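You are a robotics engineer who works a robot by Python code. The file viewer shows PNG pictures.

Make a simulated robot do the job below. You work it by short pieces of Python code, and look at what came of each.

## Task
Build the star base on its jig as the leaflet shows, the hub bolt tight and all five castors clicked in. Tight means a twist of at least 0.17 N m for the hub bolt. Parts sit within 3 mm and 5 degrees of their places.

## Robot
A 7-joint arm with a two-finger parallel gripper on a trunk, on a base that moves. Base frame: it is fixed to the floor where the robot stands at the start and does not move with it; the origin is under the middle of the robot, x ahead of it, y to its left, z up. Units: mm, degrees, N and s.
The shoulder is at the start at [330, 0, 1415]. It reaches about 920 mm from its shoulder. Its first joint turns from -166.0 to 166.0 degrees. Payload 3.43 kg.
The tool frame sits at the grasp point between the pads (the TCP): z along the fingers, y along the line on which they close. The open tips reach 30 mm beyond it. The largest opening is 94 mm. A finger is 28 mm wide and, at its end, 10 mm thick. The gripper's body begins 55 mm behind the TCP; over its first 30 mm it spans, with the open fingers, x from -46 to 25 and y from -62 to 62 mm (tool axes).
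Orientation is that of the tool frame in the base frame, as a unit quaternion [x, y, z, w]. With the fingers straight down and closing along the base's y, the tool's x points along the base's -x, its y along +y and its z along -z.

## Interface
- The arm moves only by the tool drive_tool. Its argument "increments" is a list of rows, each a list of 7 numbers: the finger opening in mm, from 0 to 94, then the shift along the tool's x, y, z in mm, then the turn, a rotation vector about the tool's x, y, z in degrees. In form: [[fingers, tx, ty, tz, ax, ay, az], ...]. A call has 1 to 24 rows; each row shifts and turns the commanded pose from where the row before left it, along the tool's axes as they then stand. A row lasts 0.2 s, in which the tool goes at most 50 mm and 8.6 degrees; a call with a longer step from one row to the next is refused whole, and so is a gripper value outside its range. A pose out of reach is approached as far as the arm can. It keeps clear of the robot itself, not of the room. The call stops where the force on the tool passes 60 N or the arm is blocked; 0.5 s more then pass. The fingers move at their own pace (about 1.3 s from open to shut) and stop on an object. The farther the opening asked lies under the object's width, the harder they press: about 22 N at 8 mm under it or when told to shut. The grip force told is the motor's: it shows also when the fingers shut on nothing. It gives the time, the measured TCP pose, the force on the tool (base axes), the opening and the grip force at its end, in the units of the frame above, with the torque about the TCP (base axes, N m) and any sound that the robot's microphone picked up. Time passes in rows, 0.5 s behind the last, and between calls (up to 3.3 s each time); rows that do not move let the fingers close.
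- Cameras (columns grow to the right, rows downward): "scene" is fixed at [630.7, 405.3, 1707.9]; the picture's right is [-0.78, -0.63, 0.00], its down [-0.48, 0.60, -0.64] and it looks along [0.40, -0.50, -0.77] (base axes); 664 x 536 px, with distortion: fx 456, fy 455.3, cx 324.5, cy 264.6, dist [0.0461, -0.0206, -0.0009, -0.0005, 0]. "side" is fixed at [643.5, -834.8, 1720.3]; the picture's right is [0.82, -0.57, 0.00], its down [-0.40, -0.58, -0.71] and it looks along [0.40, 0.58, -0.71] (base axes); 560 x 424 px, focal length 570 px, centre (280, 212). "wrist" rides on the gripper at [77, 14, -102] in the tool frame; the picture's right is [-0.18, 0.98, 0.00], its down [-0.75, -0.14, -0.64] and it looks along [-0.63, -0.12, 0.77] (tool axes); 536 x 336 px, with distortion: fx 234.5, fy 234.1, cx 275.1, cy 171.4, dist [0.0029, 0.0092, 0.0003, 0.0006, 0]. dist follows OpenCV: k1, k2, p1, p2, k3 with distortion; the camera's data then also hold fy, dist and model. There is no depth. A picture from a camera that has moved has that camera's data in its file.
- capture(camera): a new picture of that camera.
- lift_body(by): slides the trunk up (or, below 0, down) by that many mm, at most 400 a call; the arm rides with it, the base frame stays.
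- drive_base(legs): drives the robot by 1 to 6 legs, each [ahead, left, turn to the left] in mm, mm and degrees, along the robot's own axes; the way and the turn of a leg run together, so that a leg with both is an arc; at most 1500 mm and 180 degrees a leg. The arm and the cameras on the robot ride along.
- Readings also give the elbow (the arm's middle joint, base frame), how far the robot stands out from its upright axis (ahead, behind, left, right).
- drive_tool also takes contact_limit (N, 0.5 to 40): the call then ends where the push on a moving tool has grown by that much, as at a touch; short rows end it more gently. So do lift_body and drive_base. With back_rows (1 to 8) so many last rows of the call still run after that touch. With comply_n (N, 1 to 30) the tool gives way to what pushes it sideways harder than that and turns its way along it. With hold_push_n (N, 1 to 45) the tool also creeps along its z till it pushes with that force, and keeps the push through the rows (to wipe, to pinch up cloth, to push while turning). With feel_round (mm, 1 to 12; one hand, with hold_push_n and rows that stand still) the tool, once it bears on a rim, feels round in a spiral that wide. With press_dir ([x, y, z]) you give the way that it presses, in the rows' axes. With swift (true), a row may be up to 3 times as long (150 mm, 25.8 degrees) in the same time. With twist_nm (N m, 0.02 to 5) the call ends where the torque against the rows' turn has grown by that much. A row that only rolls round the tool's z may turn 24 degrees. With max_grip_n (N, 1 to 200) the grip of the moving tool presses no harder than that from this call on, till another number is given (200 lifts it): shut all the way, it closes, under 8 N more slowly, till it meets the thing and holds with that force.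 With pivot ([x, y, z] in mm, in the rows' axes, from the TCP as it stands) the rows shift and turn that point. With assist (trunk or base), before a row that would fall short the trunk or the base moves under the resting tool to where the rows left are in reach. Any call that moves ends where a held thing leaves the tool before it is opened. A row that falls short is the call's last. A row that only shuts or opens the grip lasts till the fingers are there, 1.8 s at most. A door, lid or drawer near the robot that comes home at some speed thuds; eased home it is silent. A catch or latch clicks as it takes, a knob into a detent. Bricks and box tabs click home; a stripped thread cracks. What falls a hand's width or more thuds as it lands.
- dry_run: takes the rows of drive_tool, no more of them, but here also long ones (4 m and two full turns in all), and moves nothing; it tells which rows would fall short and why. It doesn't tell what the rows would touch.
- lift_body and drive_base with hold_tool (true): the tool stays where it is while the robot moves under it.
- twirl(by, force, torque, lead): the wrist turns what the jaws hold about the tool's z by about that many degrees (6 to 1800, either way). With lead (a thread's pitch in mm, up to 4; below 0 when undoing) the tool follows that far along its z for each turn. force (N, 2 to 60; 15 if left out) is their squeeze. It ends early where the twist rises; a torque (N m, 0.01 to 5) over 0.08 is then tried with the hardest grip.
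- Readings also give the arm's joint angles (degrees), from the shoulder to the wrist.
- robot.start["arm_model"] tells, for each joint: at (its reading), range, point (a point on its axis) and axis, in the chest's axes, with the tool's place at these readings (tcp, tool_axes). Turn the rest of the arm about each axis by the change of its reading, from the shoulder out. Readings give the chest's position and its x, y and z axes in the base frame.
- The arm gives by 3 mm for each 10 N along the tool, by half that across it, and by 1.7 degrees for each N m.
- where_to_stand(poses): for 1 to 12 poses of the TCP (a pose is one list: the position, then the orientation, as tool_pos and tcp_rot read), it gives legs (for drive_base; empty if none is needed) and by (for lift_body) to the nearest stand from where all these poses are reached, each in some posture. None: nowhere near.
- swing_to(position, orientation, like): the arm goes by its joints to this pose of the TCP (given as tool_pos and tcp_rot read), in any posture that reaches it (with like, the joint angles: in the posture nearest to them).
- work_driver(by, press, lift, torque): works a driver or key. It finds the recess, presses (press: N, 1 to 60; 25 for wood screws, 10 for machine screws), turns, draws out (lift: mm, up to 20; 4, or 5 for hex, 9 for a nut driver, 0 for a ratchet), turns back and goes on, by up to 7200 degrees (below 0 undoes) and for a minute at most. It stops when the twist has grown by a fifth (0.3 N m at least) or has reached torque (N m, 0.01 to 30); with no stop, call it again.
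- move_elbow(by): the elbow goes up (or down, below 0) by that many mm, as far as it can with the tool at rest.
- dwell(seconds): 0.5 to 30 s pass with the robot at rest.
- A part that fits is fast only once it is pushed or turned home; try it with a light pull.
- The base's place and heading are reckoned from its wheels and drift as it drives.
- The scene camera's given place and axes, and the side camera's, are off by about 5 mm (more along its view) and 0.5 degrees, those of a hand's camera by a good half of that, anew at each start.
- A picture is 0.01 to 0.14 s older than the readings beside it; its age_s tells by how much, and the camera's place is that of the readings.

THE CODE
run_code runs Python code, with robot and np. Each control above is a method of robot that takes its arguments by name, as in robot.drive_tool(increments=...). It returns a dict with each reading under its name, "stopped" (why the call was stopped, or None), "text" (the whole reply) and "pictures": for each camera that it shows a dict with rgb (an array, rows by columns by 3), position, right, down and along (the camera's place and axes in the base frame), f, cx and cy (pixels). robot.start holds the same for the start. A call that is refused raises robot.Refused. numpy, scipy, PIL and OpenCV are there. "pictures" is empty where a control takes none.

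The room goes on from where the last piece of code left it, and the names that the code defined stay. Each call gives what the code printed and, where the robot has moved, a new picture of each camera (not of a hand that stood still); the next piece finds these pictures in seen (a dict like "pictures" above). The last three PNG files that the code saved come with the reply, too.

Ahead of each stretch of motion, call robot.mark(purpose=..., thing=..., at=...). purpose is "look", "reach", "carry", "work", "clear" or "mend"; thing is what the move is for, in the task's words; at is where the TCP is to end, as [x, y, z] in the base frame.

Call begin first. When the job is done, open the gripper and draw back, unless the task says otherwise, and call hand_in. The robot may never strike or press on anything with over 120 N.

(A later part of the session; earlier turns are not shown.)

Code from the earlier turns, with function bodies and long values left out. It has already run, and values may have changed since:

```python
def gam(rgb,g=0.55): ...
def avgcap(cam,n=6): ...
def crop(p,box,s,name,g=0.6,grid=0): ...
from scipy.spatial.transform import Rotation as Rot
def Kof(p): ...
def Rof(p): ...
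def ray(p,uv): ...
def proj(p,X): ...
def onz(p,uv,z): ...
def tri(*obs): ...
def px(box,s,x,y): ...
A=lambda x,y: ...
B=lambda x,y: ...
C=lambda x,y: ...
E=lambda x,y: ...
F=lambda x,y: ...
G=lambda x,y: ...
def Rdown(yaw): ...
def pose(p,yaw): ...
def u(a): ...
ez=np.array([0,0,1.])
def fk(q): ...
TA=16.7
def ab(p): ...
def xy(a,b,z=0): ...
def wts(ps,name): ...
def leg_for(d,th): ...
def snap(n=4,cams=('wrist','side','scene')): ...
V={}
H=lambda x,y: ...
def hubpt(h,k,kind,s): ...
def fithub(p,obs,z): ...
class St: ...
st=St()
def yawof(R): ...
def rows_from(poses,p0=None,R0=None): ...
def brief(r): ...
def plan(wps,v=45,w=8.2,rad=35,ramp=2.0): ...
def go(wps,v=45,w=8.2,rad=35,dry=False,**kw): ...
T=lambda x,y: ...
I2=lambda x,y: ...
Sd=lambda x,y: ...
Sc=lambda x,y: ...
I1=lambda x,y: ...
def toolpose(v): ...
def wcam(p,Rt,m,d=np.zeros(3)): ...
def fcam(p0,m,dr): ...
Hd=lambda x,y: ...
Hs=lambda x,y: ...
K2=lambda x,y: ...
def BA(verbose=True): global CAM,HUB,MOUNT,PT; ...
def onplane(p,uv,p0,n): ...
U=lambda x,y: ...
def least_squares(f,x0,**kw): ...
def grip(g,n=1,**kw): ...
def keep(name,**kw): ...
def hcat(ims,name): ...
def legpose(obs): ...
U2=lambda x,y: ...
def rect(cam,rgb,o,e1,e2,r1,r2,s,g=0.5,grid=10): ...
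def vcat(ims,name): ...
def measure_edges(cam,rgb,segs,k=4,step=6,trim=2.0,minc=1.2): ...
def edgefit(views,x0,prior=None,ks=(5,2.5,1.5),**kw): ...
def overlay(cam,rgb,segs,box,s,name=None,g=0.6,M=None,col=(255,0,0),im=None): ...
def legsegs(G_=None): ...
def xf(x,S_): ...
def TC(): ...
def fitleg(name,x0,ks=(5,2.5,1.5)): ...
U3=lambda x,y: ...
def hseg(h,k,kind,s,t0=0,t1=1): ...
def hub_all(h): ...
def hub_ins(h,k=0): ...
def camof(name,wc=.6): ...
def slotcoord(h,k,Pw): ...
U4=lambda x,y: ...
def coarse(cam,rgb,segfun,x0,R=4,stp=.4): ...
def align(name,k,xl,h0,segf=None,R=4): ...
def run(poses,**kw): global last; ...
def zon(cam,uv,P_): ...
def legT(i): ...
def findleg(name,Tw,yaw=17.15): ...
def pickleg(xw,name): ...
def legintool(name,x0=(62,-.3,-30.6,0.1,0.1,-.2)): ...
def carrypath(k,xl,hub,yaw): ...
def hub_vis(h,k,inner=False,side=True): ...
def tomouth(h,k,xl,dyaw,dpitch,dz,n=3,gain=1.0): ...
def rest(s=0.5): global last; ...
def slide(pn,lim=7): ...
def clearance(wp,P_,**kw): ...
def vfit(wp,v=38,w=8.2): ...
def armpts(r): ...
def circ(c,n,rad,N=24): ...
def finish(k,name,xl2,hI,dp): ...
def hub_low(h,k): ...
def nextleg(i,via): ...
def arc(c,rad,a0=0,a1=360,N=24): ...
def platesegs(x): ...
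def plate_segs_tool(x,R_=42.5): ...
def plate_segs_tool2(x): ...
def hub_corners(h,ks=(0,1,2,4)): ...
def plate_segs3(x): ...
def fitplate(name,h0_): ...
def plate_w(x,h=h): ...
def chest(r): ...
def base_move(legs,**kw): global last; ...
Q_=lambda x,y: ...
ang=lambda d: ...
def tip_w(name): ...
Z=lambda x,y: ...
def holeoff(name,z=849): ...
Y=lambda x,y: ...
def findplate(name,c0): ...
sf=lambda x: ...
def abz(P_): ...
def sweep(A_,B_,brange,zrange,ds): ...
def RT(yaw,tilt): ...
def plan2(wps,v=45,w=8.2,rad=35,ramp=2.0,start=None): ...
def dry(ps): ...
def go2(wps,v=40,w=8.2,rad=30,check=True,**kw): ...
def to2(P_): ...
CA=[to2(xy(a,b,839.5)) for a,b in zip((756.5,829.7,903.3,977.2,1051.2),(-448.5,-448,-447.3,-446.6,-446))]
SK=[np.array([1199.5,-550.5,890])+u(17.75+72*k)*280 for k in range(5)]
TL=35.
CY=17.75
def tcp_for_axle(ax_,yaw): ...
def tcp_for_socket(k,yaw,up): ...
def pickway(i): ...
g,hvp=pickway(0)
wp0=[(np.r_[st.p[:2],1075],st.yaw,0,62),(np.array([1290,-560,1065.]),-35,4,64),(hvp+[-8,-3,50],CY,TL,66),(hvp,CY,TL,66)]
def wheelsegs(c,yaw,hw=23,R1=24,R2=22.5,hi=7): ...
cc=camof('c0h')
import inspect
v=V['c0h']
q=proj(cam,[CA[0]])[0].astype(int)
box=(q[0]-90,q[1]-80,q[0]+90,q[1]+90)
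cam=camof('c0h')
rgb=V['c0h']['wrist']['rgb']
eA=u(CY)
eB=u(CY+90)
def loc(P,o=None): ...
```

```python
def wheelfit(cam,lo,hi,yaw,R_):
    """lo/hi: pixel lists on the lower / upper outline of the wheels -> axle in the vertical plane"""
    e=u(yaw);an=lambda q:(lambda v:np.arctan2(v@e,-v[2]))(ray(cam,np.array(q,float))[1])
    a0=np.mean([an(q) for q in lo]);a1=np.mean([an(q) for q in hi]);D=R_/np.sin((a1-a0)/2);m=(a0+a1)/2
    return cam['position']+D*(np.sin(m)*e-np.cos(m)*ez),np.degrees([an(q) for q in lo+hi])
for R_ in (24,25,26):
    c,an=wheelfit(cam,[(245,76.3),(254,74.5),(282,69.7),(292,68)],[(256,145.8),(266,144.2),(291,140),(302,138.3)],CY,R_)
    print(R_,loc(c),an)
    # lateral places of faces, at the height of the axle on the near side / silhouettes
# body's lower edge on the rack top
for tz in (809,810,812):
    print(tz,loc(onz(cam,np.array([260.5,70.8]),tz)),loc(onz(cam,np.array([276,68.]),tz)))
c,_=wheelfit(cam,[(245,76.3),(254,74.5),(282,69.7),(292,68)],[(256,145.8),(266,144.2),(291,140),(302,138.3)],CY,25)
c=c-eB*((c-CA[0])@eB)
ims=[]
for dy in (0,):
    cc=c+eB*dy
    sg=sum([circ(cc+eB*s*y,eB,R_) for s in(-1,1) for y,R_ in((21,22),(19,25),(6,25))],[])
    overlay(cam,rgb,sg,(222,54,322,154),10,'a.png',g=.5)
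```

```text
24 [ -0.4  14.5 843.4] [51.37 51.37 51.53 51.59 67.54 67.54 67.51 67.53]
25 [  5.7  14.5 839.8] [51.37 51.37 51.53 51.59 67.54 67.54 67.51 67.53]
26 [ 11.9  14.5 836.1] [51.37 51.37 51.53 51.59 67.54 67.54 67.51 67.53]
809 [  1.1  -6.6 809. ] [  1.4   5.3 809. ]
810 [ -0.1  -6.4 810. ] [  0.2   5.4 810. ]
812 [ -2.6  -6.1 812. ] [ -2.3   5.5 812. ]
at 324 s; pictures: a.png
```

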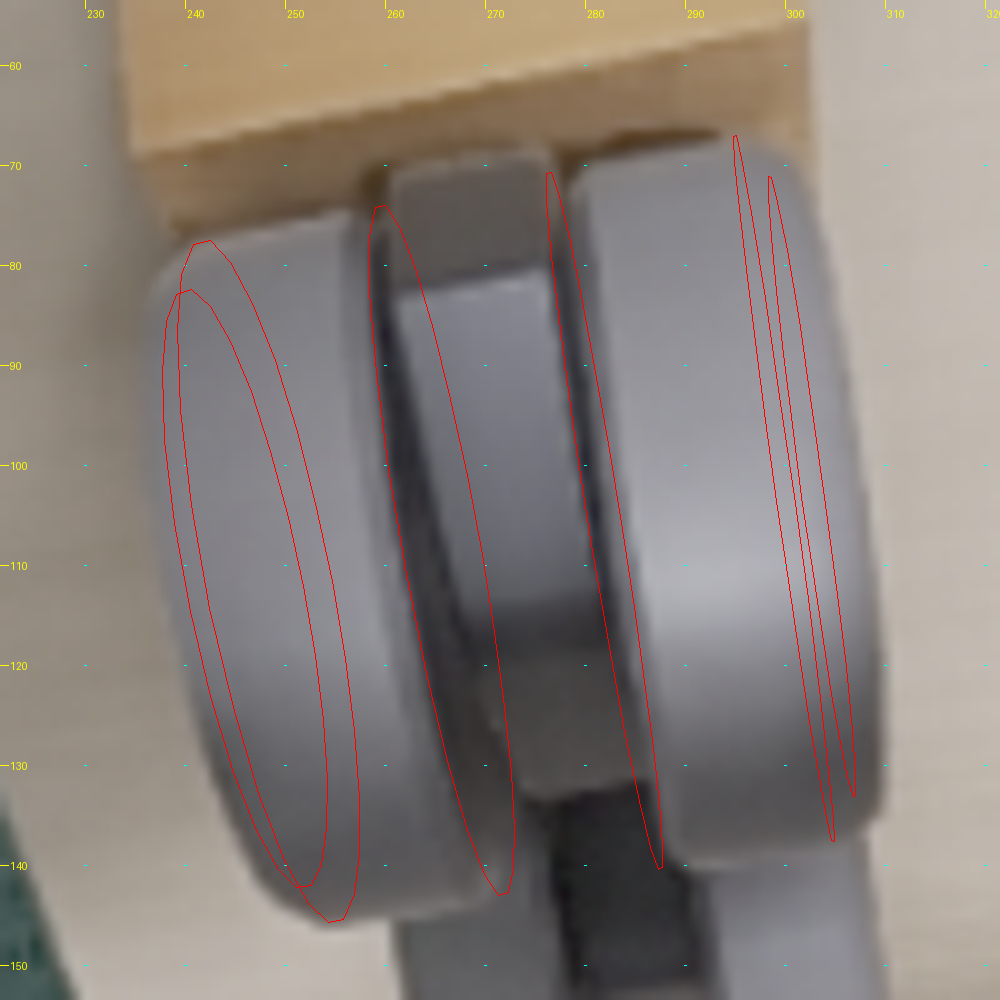

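```python
CA0=[c.copy() for c in CA]
CA=[c+eA*4+ez*1.3 for c in CA0]
AXT=np.array([7,0,1.4])
def tcp_for_axle(ax_,yaw): return ax_-RT(yaw,TL).apply(AXT)
def pickway(i):
    g=tcp_for_axle(CA[i],CY);dz=RT(CY,TL).apply([0,0,1]);return g,g-dz*60
g,_=pickway(0);print(g)
robot.mark(purpose='reach',thing='first castor',at=g.round(0).tolist())
go2([(g,CY,TL,62)],v=20)
keep('c0g',cams=('wrist','scene'))
cam2=camof('c0g')
crop(V['c0g']['wrist'],(160,60,400,260),5,'a.png',g=.5,grid=10)
```

```text
[ 858.26 -213.51  845.96]
t 324.9 stop None | pos [856.7, -213.3, 843.9] cmd [ 858.26 -213.51  845.96] yaw 17.71 zax [31.45  9.74] | F [-0.4, 0.3, 0.6] T [0.02, -0.03, -0.01] | w 62.0 0.1 | q [-137.9, 45.2, 103.0, 63.0, -91.1, -50.1, 81.3] elb [653.2, -532.7, 1147.3] ch [869.0, -679.9, 1413.8]
   >> joints allow a turn about the tool's z of: [90.0, -250.0]
at 325 s; pictures: scene, wrist, side, a.png
```

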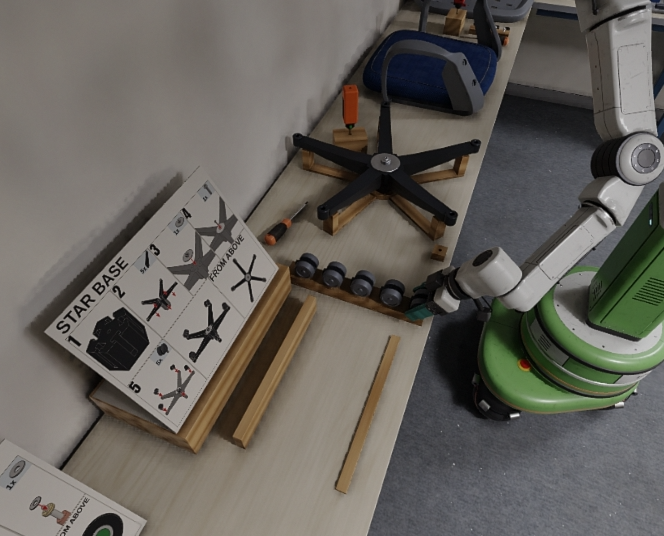

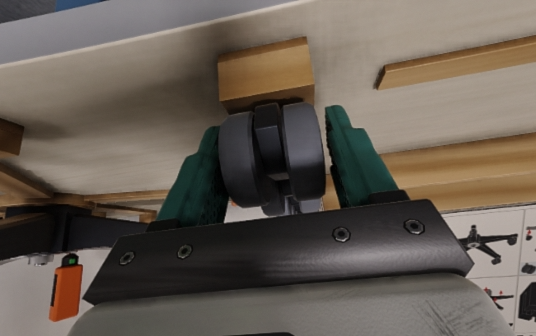

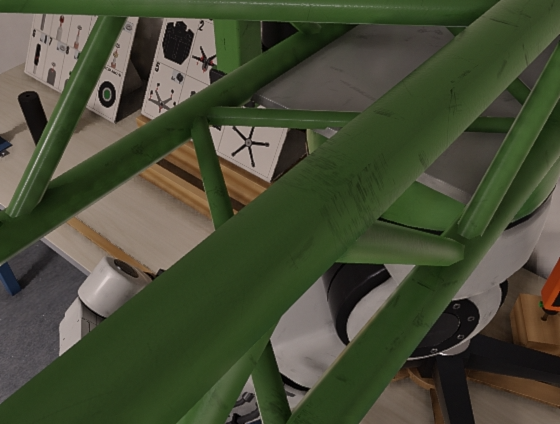

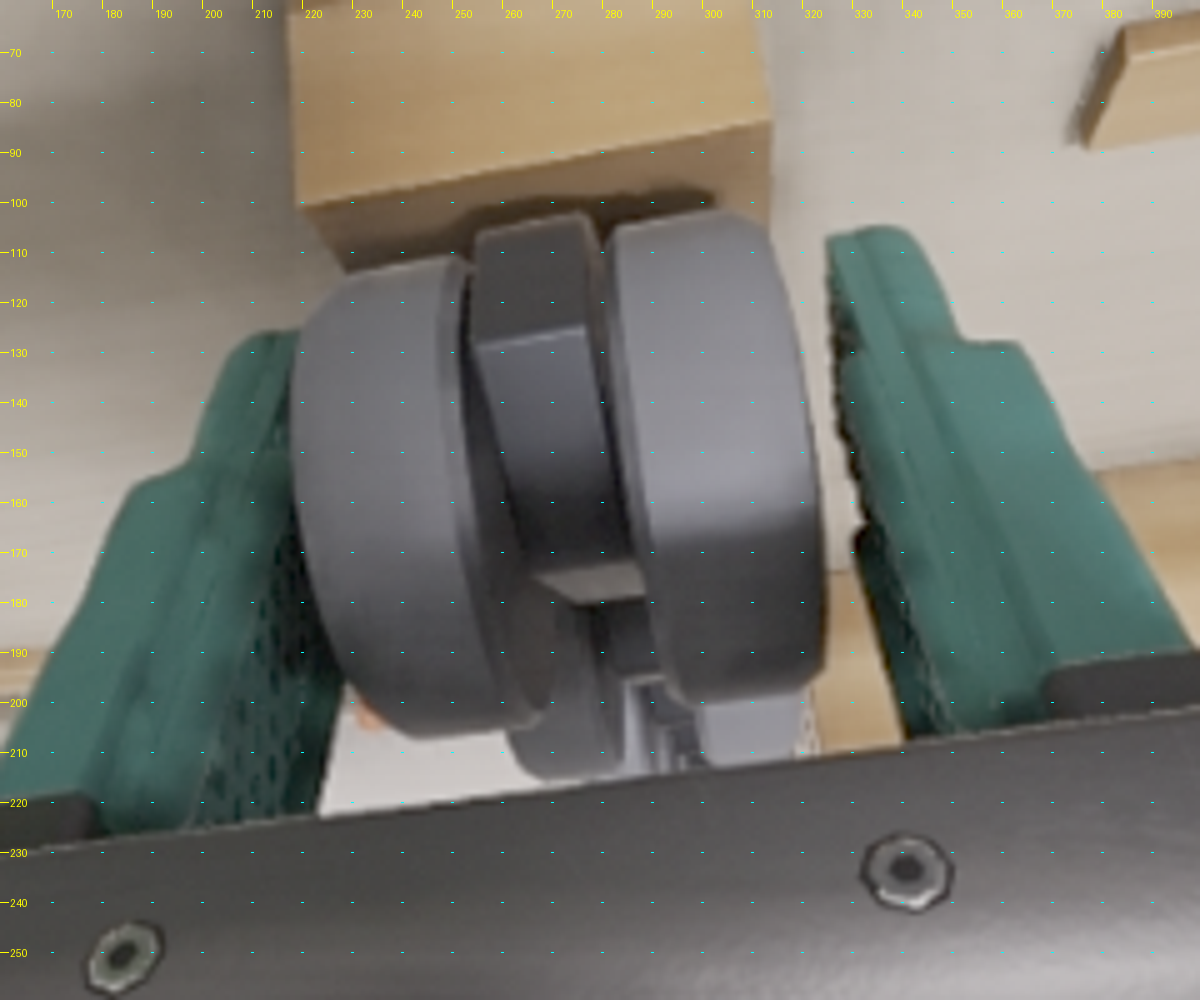

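```python
for R_ in (24,25,26):
    c,an=wheelfit(cam2,[(232,112.8),(246,110.4),(285,103.7),(301,101)],[(243,206.6),(262,204.6),(298,199.8),(313,198)],CY,R_)
    print(R_,loc(c),an)
for q1,q2 in (((234,69),(218.5,100.3)),((301.5,55),(313.5,83)),((260.5,70.8),(254.5,105.3)),((276,68),(276.5,101.2)),((261,82.3),(254.5,127.8)),((275.7,79.8),(276,124))):
    X,e=tri((cam,np.array(q1,float)),(cam2,np.array(q2,float)));print(loc(X),e)
p,Rm=toolpose(V['c0g'])
print('tip corner',loc(p+Rm@[14,0,30]),loc(st.p+st.R.apply([14,0,30])))
tc=TC();print(onplane(tc,np.array([325,106.]),np.array([0,31,0]),np.array([0,1.,0])))
```

```text
24 [ -3.7  14.6 843.1] [58.82 58.85 58.94 58.99 82.07 82.19 82.16 82.2 ]
25 [  1.   14.6 841.4] [58.82 58.85 58.94 58.99 82.07 82.19 82.16 82.2 ]
26 [  5.7  14.6 839.8] [58.82 58.85 58.94 58.99 82.07 82.19 82.16 82.2 ]
[-13.  -24.  811.5] [[0.5, 0.3], [-0.6, -0.4]]
[-21.   24.4 817.9] [[0.4, -0.2], [-0.6, 0.3]]
[-18.8  -4.1 822.1] [[0.4, 0.1], [-0.6, -0.1]]
[-18.2   6.5 821.7] [[0.3, -0.0], [-0.5, 0.0]]
[-29.6  -3.  839.1] [[0.5, 0.1], [-0.7, -0.1]]
[-29.    6.  838.8] [[0.3, -0.0], [-0.5, 0.0]]
tip corner [  9.1   0.  811.7] [ 10.7   0.  813.4]
[18.06 31.   20.85]
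at 325 s; pictures: none, as the robot has not moved
```

```python
def racksegs(x,W=50,H=30):
    o=CA0[0]*[1,1,0]+eA*x[0]+eB*x[1]+ez*x[2]
    if len(x)>3:H=x[3]
    a,b=o-eB*W/2,o+eB*W/2
    return [(a,b),(a-ez*H,b-ez*H),(a,a-ez*H),(b,b-ez*H),(a,a+eA*10),(b,b+eA*14)]
xs=[]
for nm in('c0h','c0g'):
    c_=camof(nm)
    x,m,sd,Ms=edgefit([(c_,V[nm]['wrist']['rgb'],racksegs)],[-7.4,0,810,30],prior=np.array([20,20,20,5.]),ks=(4,2,1.2),step=5)
    print(nm,x,m,sd);xs.append(x)
def shifted(c,d):
    c=dict(c);c['position']=np.array(c['position'])+d;return c
# put the rack's top edge at a=0,z=0 in both
cs_=[shifted(camof(nm),-(CA0[0]*[1,1,0]+eA*x[0]+eB*x[1]+ez*x[2])) for nm,x in zip(('c0h','c0g'),xs)]
O=np.zeros(3)
for R_ in (24,25,26):
    print(R_,loc(wheelfit(cs_[0],[(245,76.3),(254,74.5),(282,69.7),(292,68)],[(256,145.8),(266,144.2),(291,140),(302,138.3)],CY,R_)[0],O),loc(wheelfit(cs_[1],[(232,112.8),(246,110.4),(285,103.7),(301,101)],[(243,206.6),(262,204.6),(298,199.8),(313,198)],CY,R_)[0],O))
for q1,q2 in (((260.5,70.8),(254.5,105.3)),((276,68),(276.5,101.2)),((261,82.3),(254.5,127.8)),((275.7,79.8),(276,124)),((273,133),(274,180))):
    X,e=tri((cs_[0],np.array(q1,float)),(cs_[1],np.array(q2,float)));print(loc(X,O),e)
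crop(V['ret1']['scene'],(280,240,450,335),7,'a.png',g=.5,grid=10)
crop(V['ret1']['scene'],(140,290,250,420),8,'b.png',g=.5,grid=10)
```

```text
c0h [ -7.1    0.63 809.96  30.05] 0.09794618179494202 [0.3  0.06 0.26 0.11]
c0g [ -7.3    1.03 811.28  29.96] 0.12100459050570792 [0.13 0.03 0.1  0.07]
24 [ 6.7 13.8 33.5] [ 7.6 13.6 31.8]
25 [12.8 13.8 29.8] [12.3 13.6 30.1]
26 [19.  13.8 26.2] [17.  13.6 28.5]
[-2.9 -5.7  8.1] [[-0.1, -0.0], [0.1, 0.0]]
[-1.2  5.2  7. ] [[-0.0, 0.0], [0.0, -0.0]]
[-14.4  -4.5  25.9] [[0.0, 0.0], [-0.0, -0.0]]
[-13.2   4.8  25.3] [[-0.1, 0.0], [0.1, -0.0]]
[39.  -6.3 37.2] [[0.5, -0.0], [-0.7, 0.0]]
at 325 s; pictures: a.png, b.png
```

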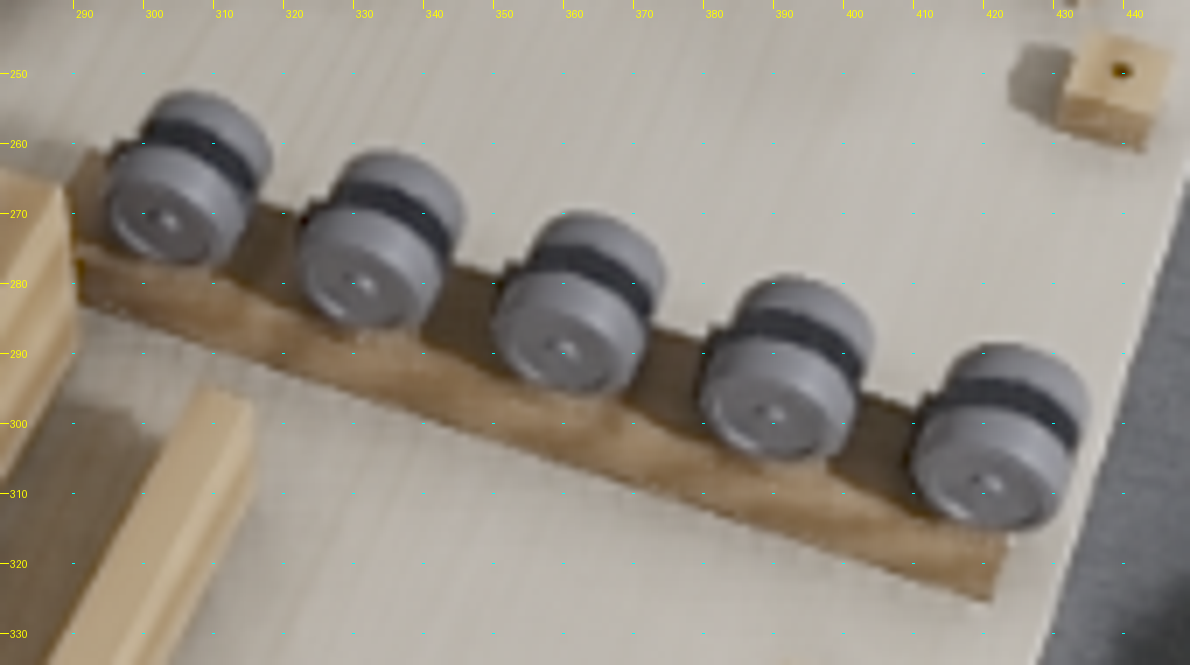

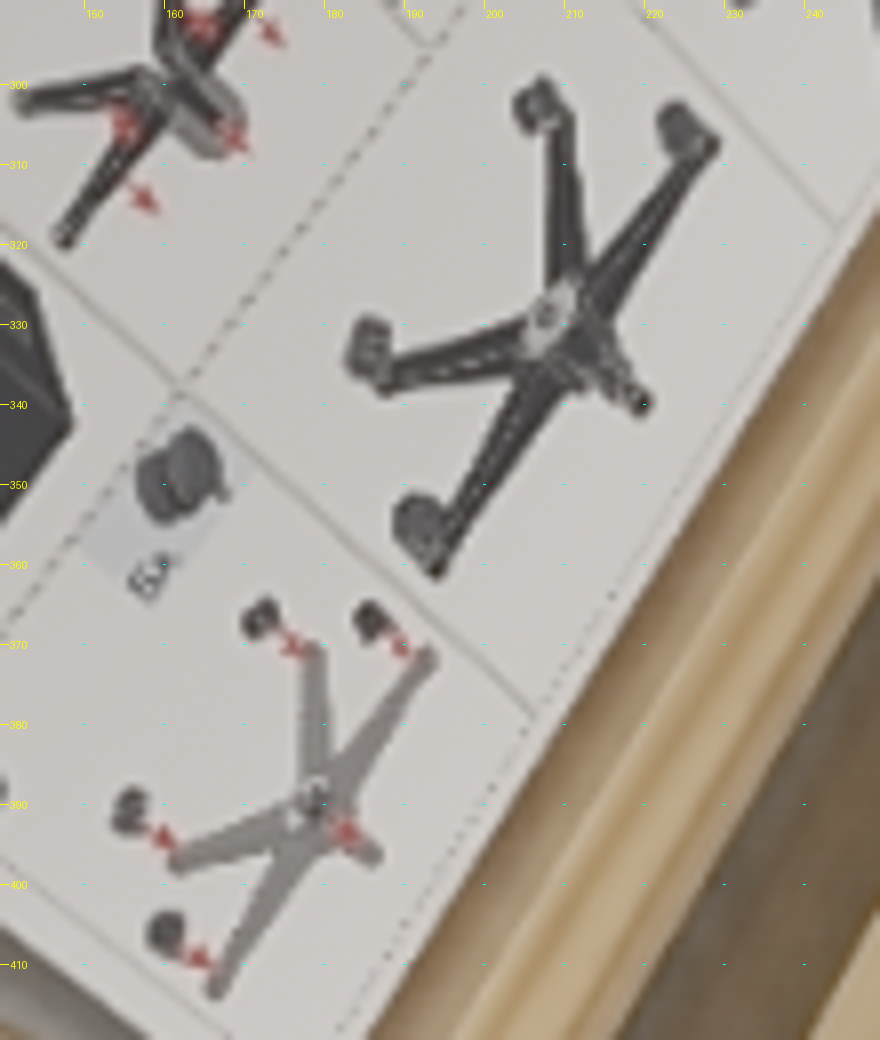

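```python
grip(30,1,max_grip_n=200)
keep('c0c',cams=('wrist',))
crop(V['c0c']['wrist'],(160,30,400,230),5,'a.png',g=.5,grid=10)
```

```text
t 325.7 stop None | pos [856.7, -213.1, 843.9] cmd [ 858.26 -213.51  845.96] yaw 17.71 zax [31.45  9.74] | F [0.01, -0.15, 0.25] T [-0.03, 0.02, 0.01] | w 50.7 22.2 | q [-137.9, 45.2, 103.0, 63.0, -91.1, -50.0, 81.3] elb [653.2, -532.7, 1147.3] ch [868.9, -679.9, 1413.9]
   >> joints allow a turn about the tool's z of: [90.0, -250.0]
at 326 s; pictures: scene, wrist, side, a.png
```

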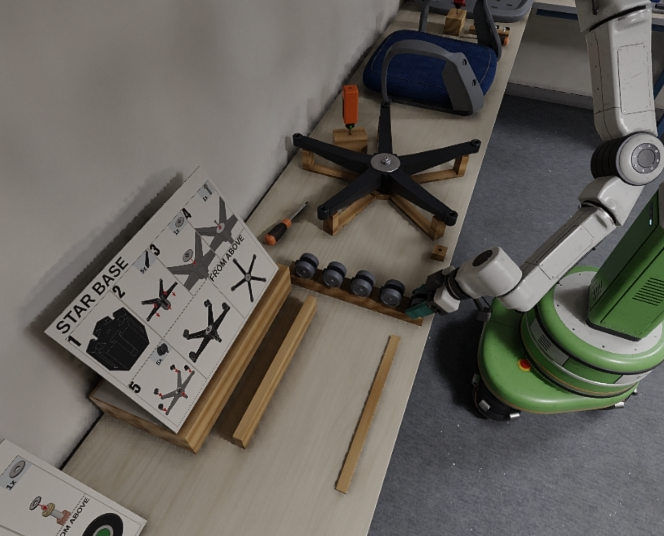

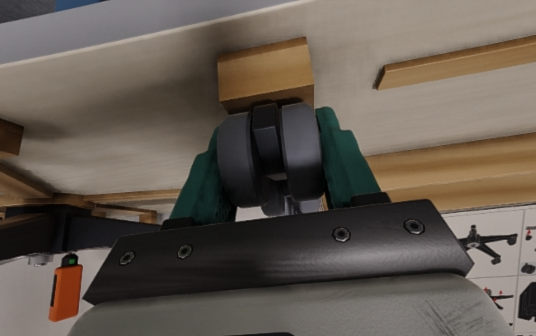

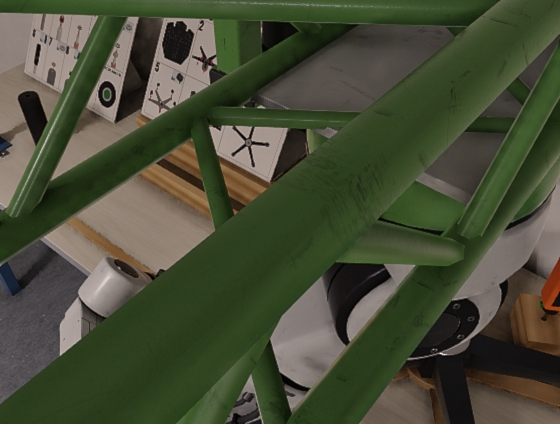

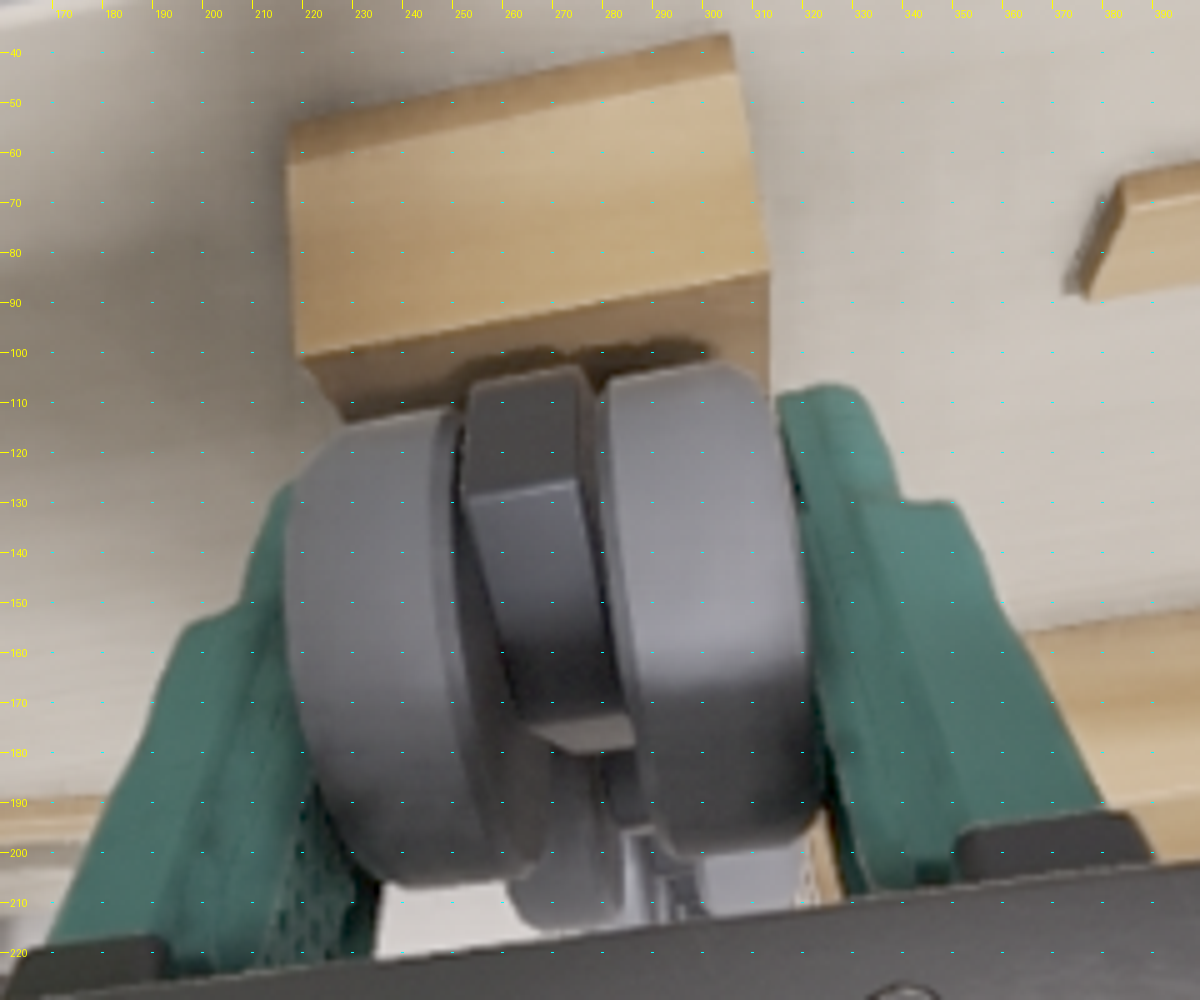

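```python
YW={0:17.75,1:89.75,2:161.75,3:-126.25,4:-54.25}
robot.mark(purpose='carry',thing='first castor',at=tcp_for_socket(4,YW[4],0).round(0).tolist())
p0=st.p.copy()
run([(p0+ez*z,st.R,30) for z in(3,9,18,30,43,52)])
keep('c0l',cams=('wrist','scene'))
crop(V['c0l']['wrist'],(190,0,350,140),7,'a.png',g=.5,grid=10)
crop(V['c0l']['scene'],(380,250,480,335),9,'b.png',g=.5,grid=10)
```

```text
t 327.3 stop None | pos [858.3, -214.8, 896.0] cmd [ 858.26 -213.51  897.96] yaw 17.84 zax [31.44  9.77] | F [0.1, 0.7, -0.9] T [0.02, 0.0, 0.02] | w 50.7 21.7 | q [-140.7, 50.5, 104.6, 73.3, -89.6, -52.0, 72.2] elb [627.4, -537.7, 1170.6] ch [869.0, -680.0, 1413.2]
   >> joints allow a turn about the tool's z of: [100.0, -240.0]
at 327 s; pictures: scene, wrist, side, a.png, b.png
```

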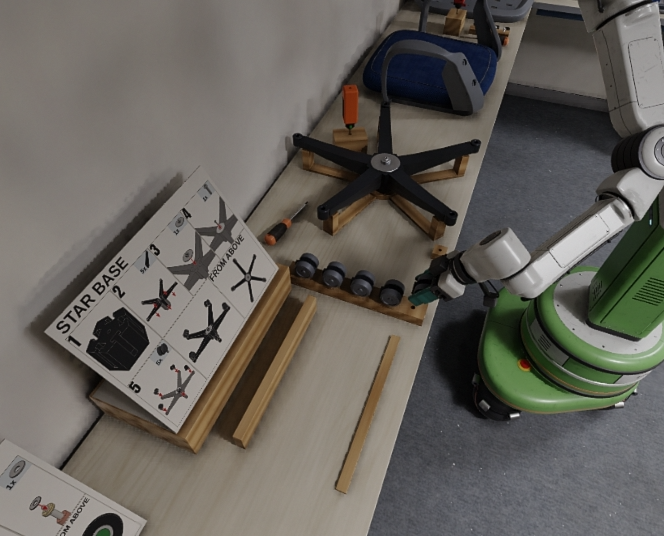

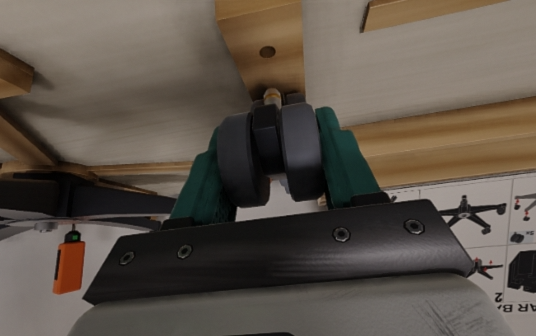

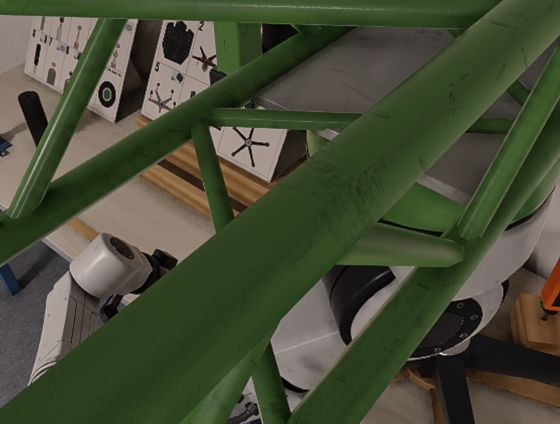

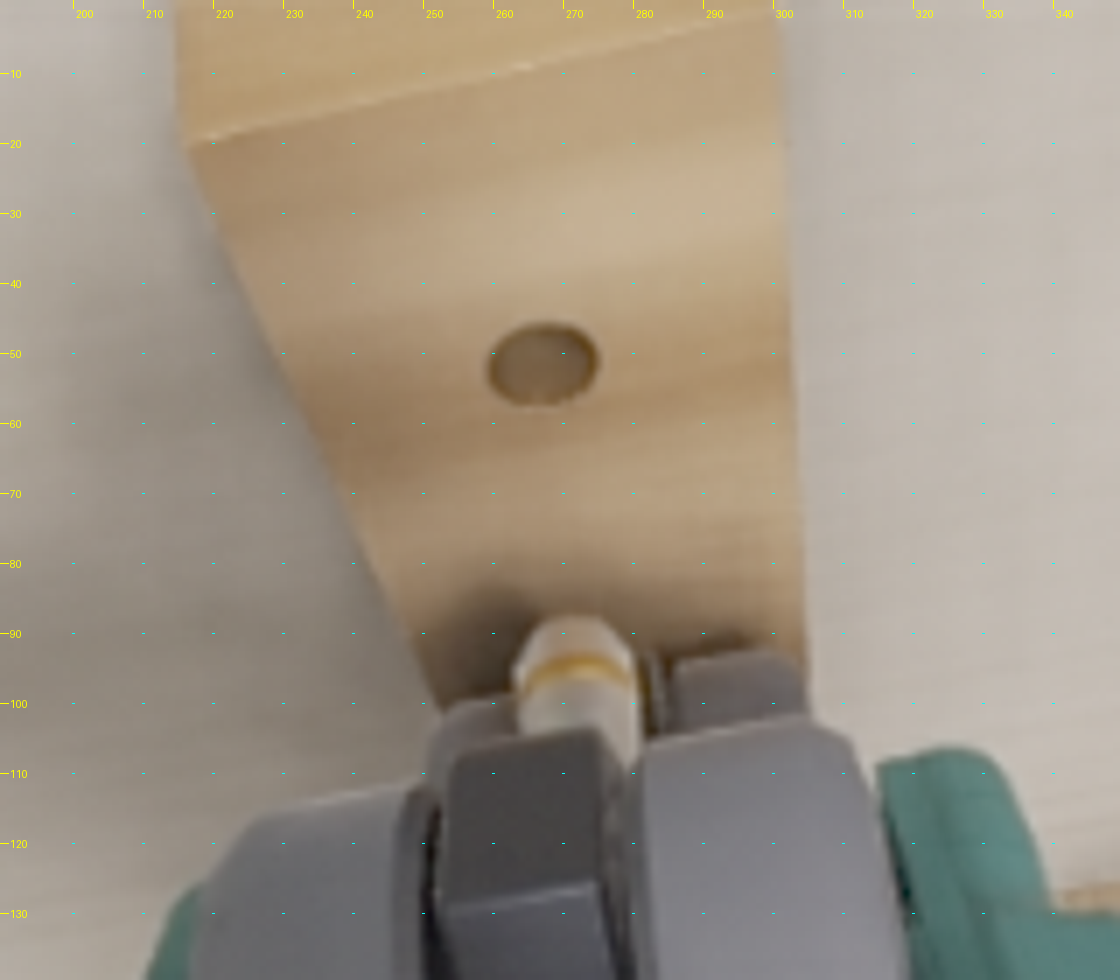

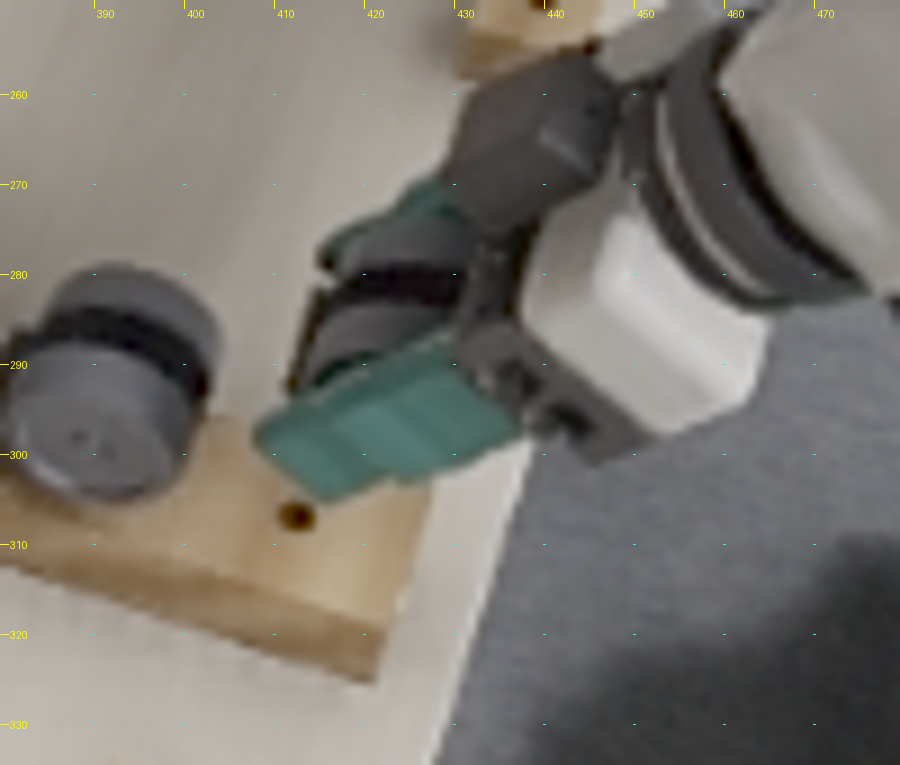

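```python
def rack_o(x): return CA0[0]*[1,1,0]+eA*x[0]+eB*x[1]+ez*x[2]
def racktop(x,L=70):
    o=rack_o(x);a,b=o-eB*25,o+eB*25
    return [(a,b),(a,a+eA*L),(b,b+eA*L),(a,a-ez*12)]
c3=camof('c0l');rg=V['c0l']['wrist']['rgb']
x3,m,sd,Ms=edgefit([(c3,rg,lambda x:racktop(x)[1:])],[-7.3,0.8,811],prior=np.array([1,20,20.]),ks=(4,2,1.2),step=5)
print(x3,m,sd)
print('end edge',[loc(onz(c3,np.array(q),x3[2]),CA0[0]) for q in((220,19.),(243,13.6),(264.5,8.4))])
xh,m,sd,Mh=edgefit([(c3,rg,lambda x:arc(rack_o([x[0],x[1],x3[2]]),x[2],N=12))],[23,.8,5.5],prior=np.array([9,9,3.]),ks=(3,1.5),step=3,trim=.3)
print('hole',xh,m,sd)
im=overlay(c3,rg,racktop(x3),(190,0,350,140),7,None,M=Ms[0]);overlay(c3,rg,arc(rack_o([xh[0],xh[1],x3[2]]),xh[2]),(190,0,350,140),7,'a.png',M=Mh[0],im=im)
cg=camof('c0c')
xg,m,sd,_=edgefit([(cg,V['c0c']['wrist']['rgb'],racksegs)],[-7.4,0,810,30],prior=np.array([20,20,20,5.]),ks=(4,2,1.2),step=5);print(xg)
def poseof(name,wc=.6):
    p,R=V[name]['cmd'];p2,R2=toolpose(V[name])
    return p*wc+p2*(1-wc),R*Rot.from_rotvec((R.inv()*Rot.from_matrix(R2)).as_rotvec()*(1-wc))
pg,Rg=poseof('c0c')
for da in (30,xh[0]-x3[0]):
    S_=Rg.inv().apply(rack_o(xg[:3])+eA*da-pg);print('stem root in tool',da,S_,'down',Rg.inv().apply(-ez))
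crop(rg,(252,80,292,115),24,'b.png',g=.6,grid=5)
```

```text
[ -7.58   1.   810.15] 0.09695350593240692 [0.3  0.04 0.17]
end edge [array([ -7.6, -20.9, 810.1]), array([ -7.7,  -7.1, 810.1]), array([ -7.7,   5.6, 810.1])]
hole [24.31  0.97  5.77] 0.07086274960582209 [0.09 0.08 0.06]
[ -7.17   0.97 811.24  30.  ]
stem root in tool 30 [ 7.64  0.92 36.22] down [0.57 0.   0.82]
stem root in tool 31.893938378800307 [ 6.09  0.92 37.31] down [0.57 0.   0.82]
at 327 s; pictures: a.png, b.png
```

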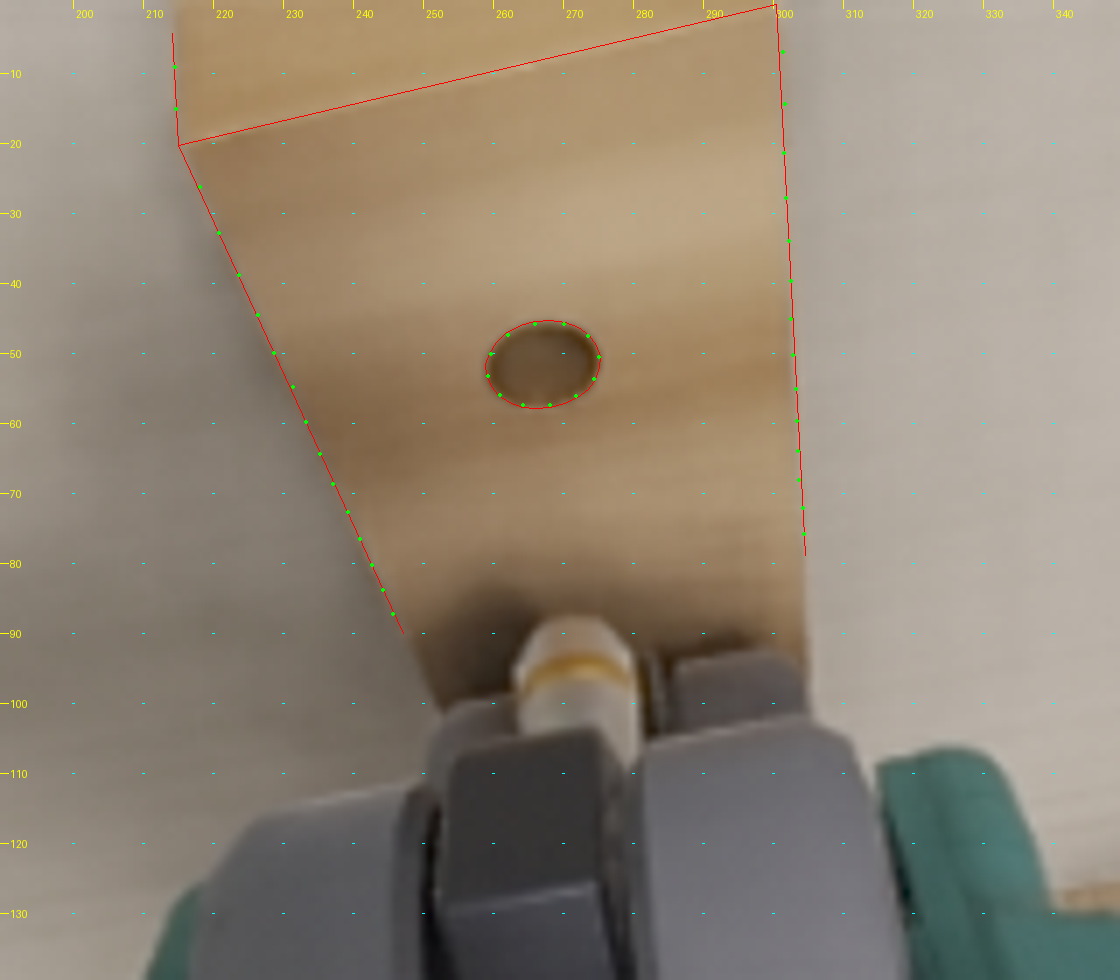

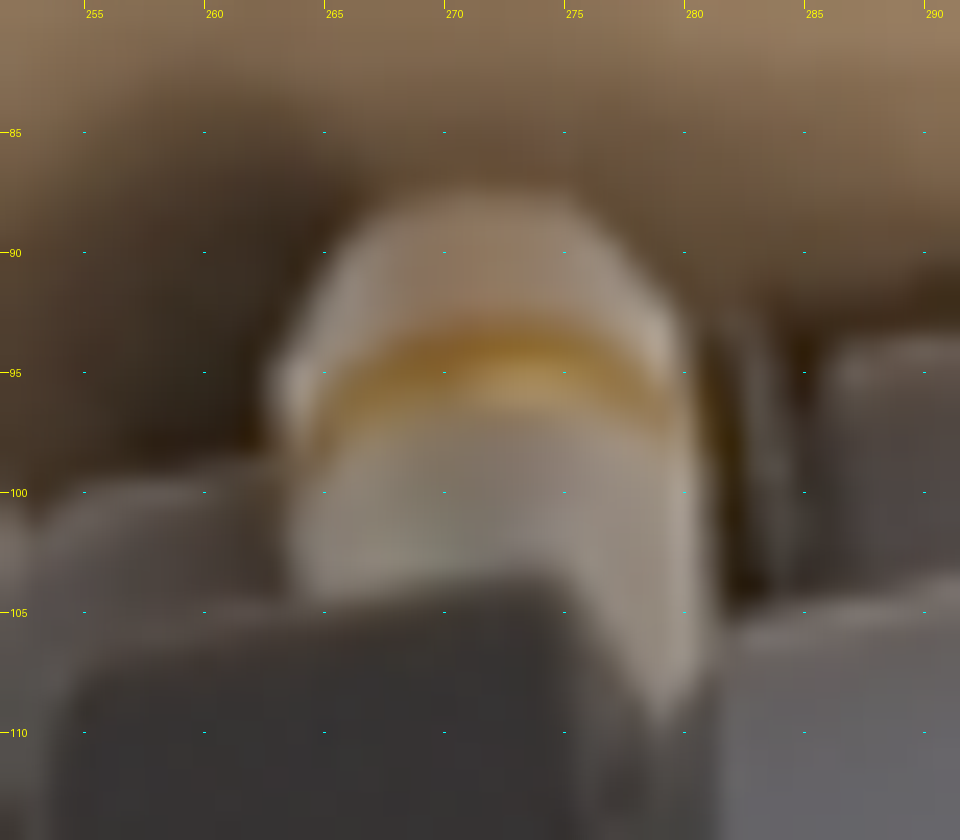

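```python
tc=TC();DN=np.array([np.sin(np.radians(TL)),0,np.cos(np.radians(TL))]);OUT=np.array([-DN[2],0,DN[0]]);EY=np.array([0,1.,0])
S0_=np.array([6.09,.92,37.31])
def sc_(P,S=S0_):d=P-S;return np.array([d@OUT,d[1],d@DN]).round(2)
for q,r_ in(((272,87.3),3.5),((272,87.3),4),((272.6,92.8),5.5),((273,96.6),5.5)):
    print(q,sc_(onplane(tc,np.array(q),S0_-OUT*r_,OUT)))
for q in((262.4,95.5),(263.2,102),(280.3,95),(281,101)):
    print(q,sc_(onplane(tc,np.array(q),S0_,OUT)))
def stemsegs(S,L=22,r=5.5):
    sg=circ(S+DN*L,DN,3.5,12)+circ(S+DN*(L-3.5),DN,r,12)
    return sg+[(S+EY*s*r,S+EY*s*r+DN*(L-3.5)) for s in(-1,1)]
overlay(tc,rg,stemsegs(S0_),(252,80,292,115),24,'b.png')
def tcp_for_stem(P,yaw,S,up): return P+ez*up-RT(yaw,TL).apply(S)
tg=tcp_for_stem(SK[4],YW[4],S0_,42);print(tg)
wps=[(st.p+ez*90+np.array([20,-25,0]),CY-5,TL,30),(tg+ez*45-u(YW[4])*45,YW[4],TL,30),(tg,YW[4],TL,30)]
ps=plan2(wps,44,8.2,60);print(len(ps),dry(ps))
print(np.array([p[0] for p in ps]).round(0))
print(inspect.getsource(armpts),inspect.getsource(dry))
```

```text
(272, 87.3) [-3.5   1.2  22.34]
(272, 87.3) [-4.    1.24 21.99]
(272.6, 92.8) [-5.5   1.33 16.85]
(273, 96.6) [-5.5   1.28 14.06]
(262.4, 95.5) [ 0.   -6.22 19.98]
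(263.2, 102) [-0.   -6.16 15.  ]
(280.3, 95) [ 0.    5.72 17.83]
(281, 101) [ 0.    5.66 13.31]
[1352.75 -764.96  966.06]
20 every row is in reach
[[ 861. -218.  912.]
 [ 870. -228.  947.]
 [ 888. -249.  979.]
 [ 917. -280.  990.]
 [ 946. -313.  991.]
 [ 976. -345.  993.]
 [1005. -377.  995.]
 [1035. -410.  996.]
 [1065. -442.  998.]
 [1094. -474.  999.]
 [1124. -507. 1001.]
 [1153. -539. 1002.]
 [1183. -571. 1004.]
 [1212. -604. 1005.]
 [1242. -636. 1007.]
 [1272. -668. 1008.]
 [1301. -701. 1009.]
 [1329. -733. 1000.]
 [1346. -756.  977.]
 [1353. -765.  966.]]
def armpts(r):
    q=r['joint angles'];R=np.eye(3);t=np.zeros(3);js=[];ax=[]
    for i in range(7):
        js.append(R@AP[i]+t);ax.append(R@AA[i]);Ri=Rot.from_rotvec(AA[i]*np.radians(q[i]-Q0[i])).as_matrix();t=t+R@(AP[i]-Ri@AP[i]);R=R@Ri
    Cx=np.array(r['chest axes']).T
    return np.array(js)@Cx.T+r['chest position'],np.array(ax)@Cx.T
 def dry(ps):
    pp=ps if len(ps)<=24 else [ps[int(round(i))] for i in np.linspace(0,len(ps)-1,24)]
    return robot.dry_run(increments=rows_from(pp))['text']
at 327 s; pictures: scene, wrist, side, b.png
```

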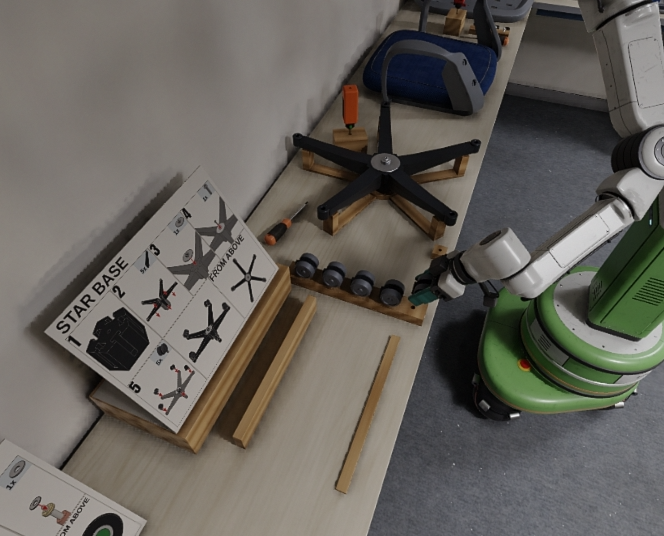

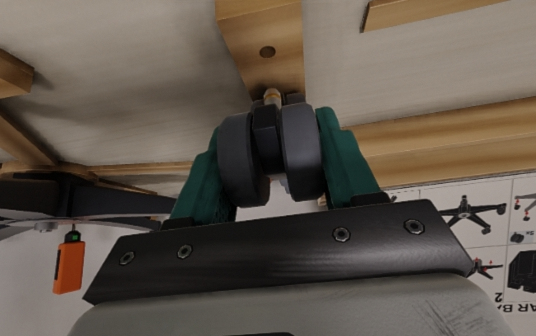

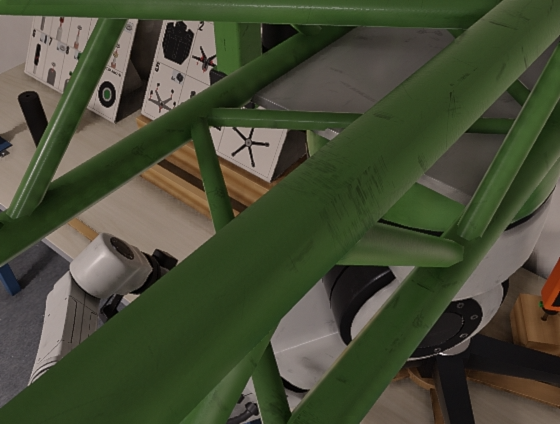

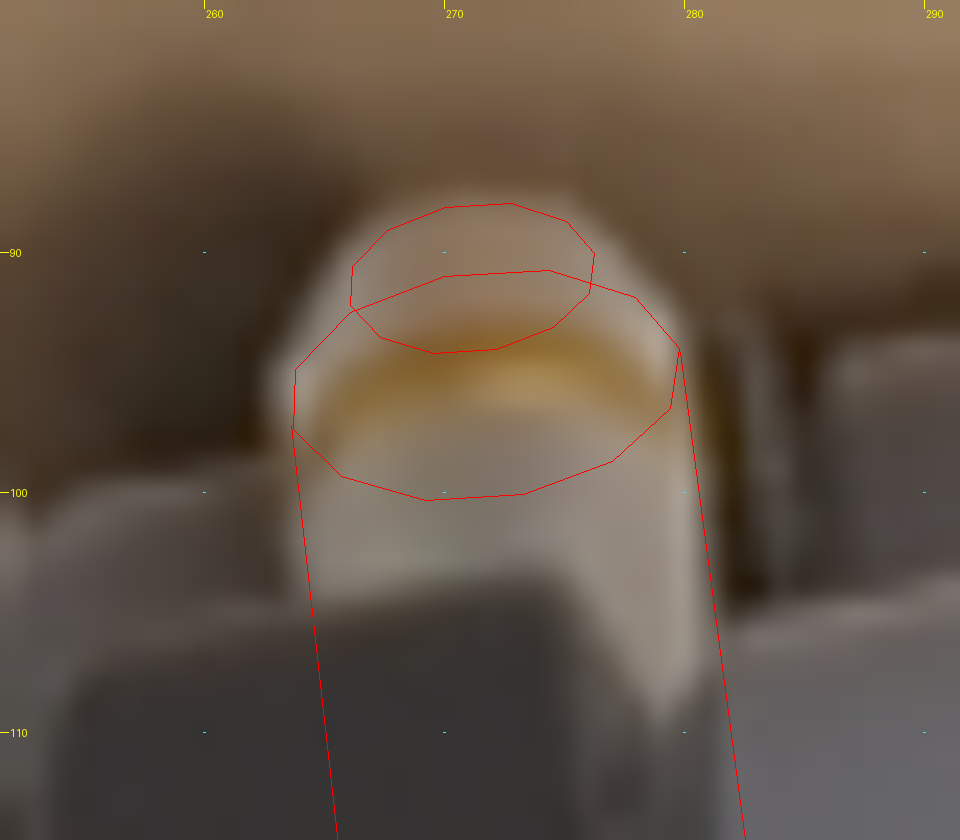

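```python
S0_=np.array([6.09,.7,37.31])
go2(wps,44,8.2,60)
keep('s4a',cams=('wrist','scene'))
c=camof('s4a');rg=V['s4a']['wrist']['rgb']
im=overlay(c,rg,arc(SK[4],5.75)+arc(SK[4],15),(200,10,340,130),8,None,g=.45)
overlay(tc,rg,stemsegs(S0_),(200,10,340,130),8,'a.png',im=im,col=(0,128,255))
```

```text
t 332.5 stop None | pos [1351.8, -764.5, 965.0] cmd [1352.75 -764.96  966.06] yaw -54.20 zax [ 18.98 -26.94] | F [-0.6, -0.1, -1.4] T [-0.04, -0.01, -0.02] | w 50.7 22.2 | q [-47.6, 32.2, 81.7, 92.9, -52.4, -68.0, 36.5] elb [989.9, -518.0, 1105.0] ch [869.2, -680.0, 1413.2]
   >> joints allow a turn about the tool's z of: [280.0, -230.0]
at 333 s; pictures: scene, wrist, side, a.png
```

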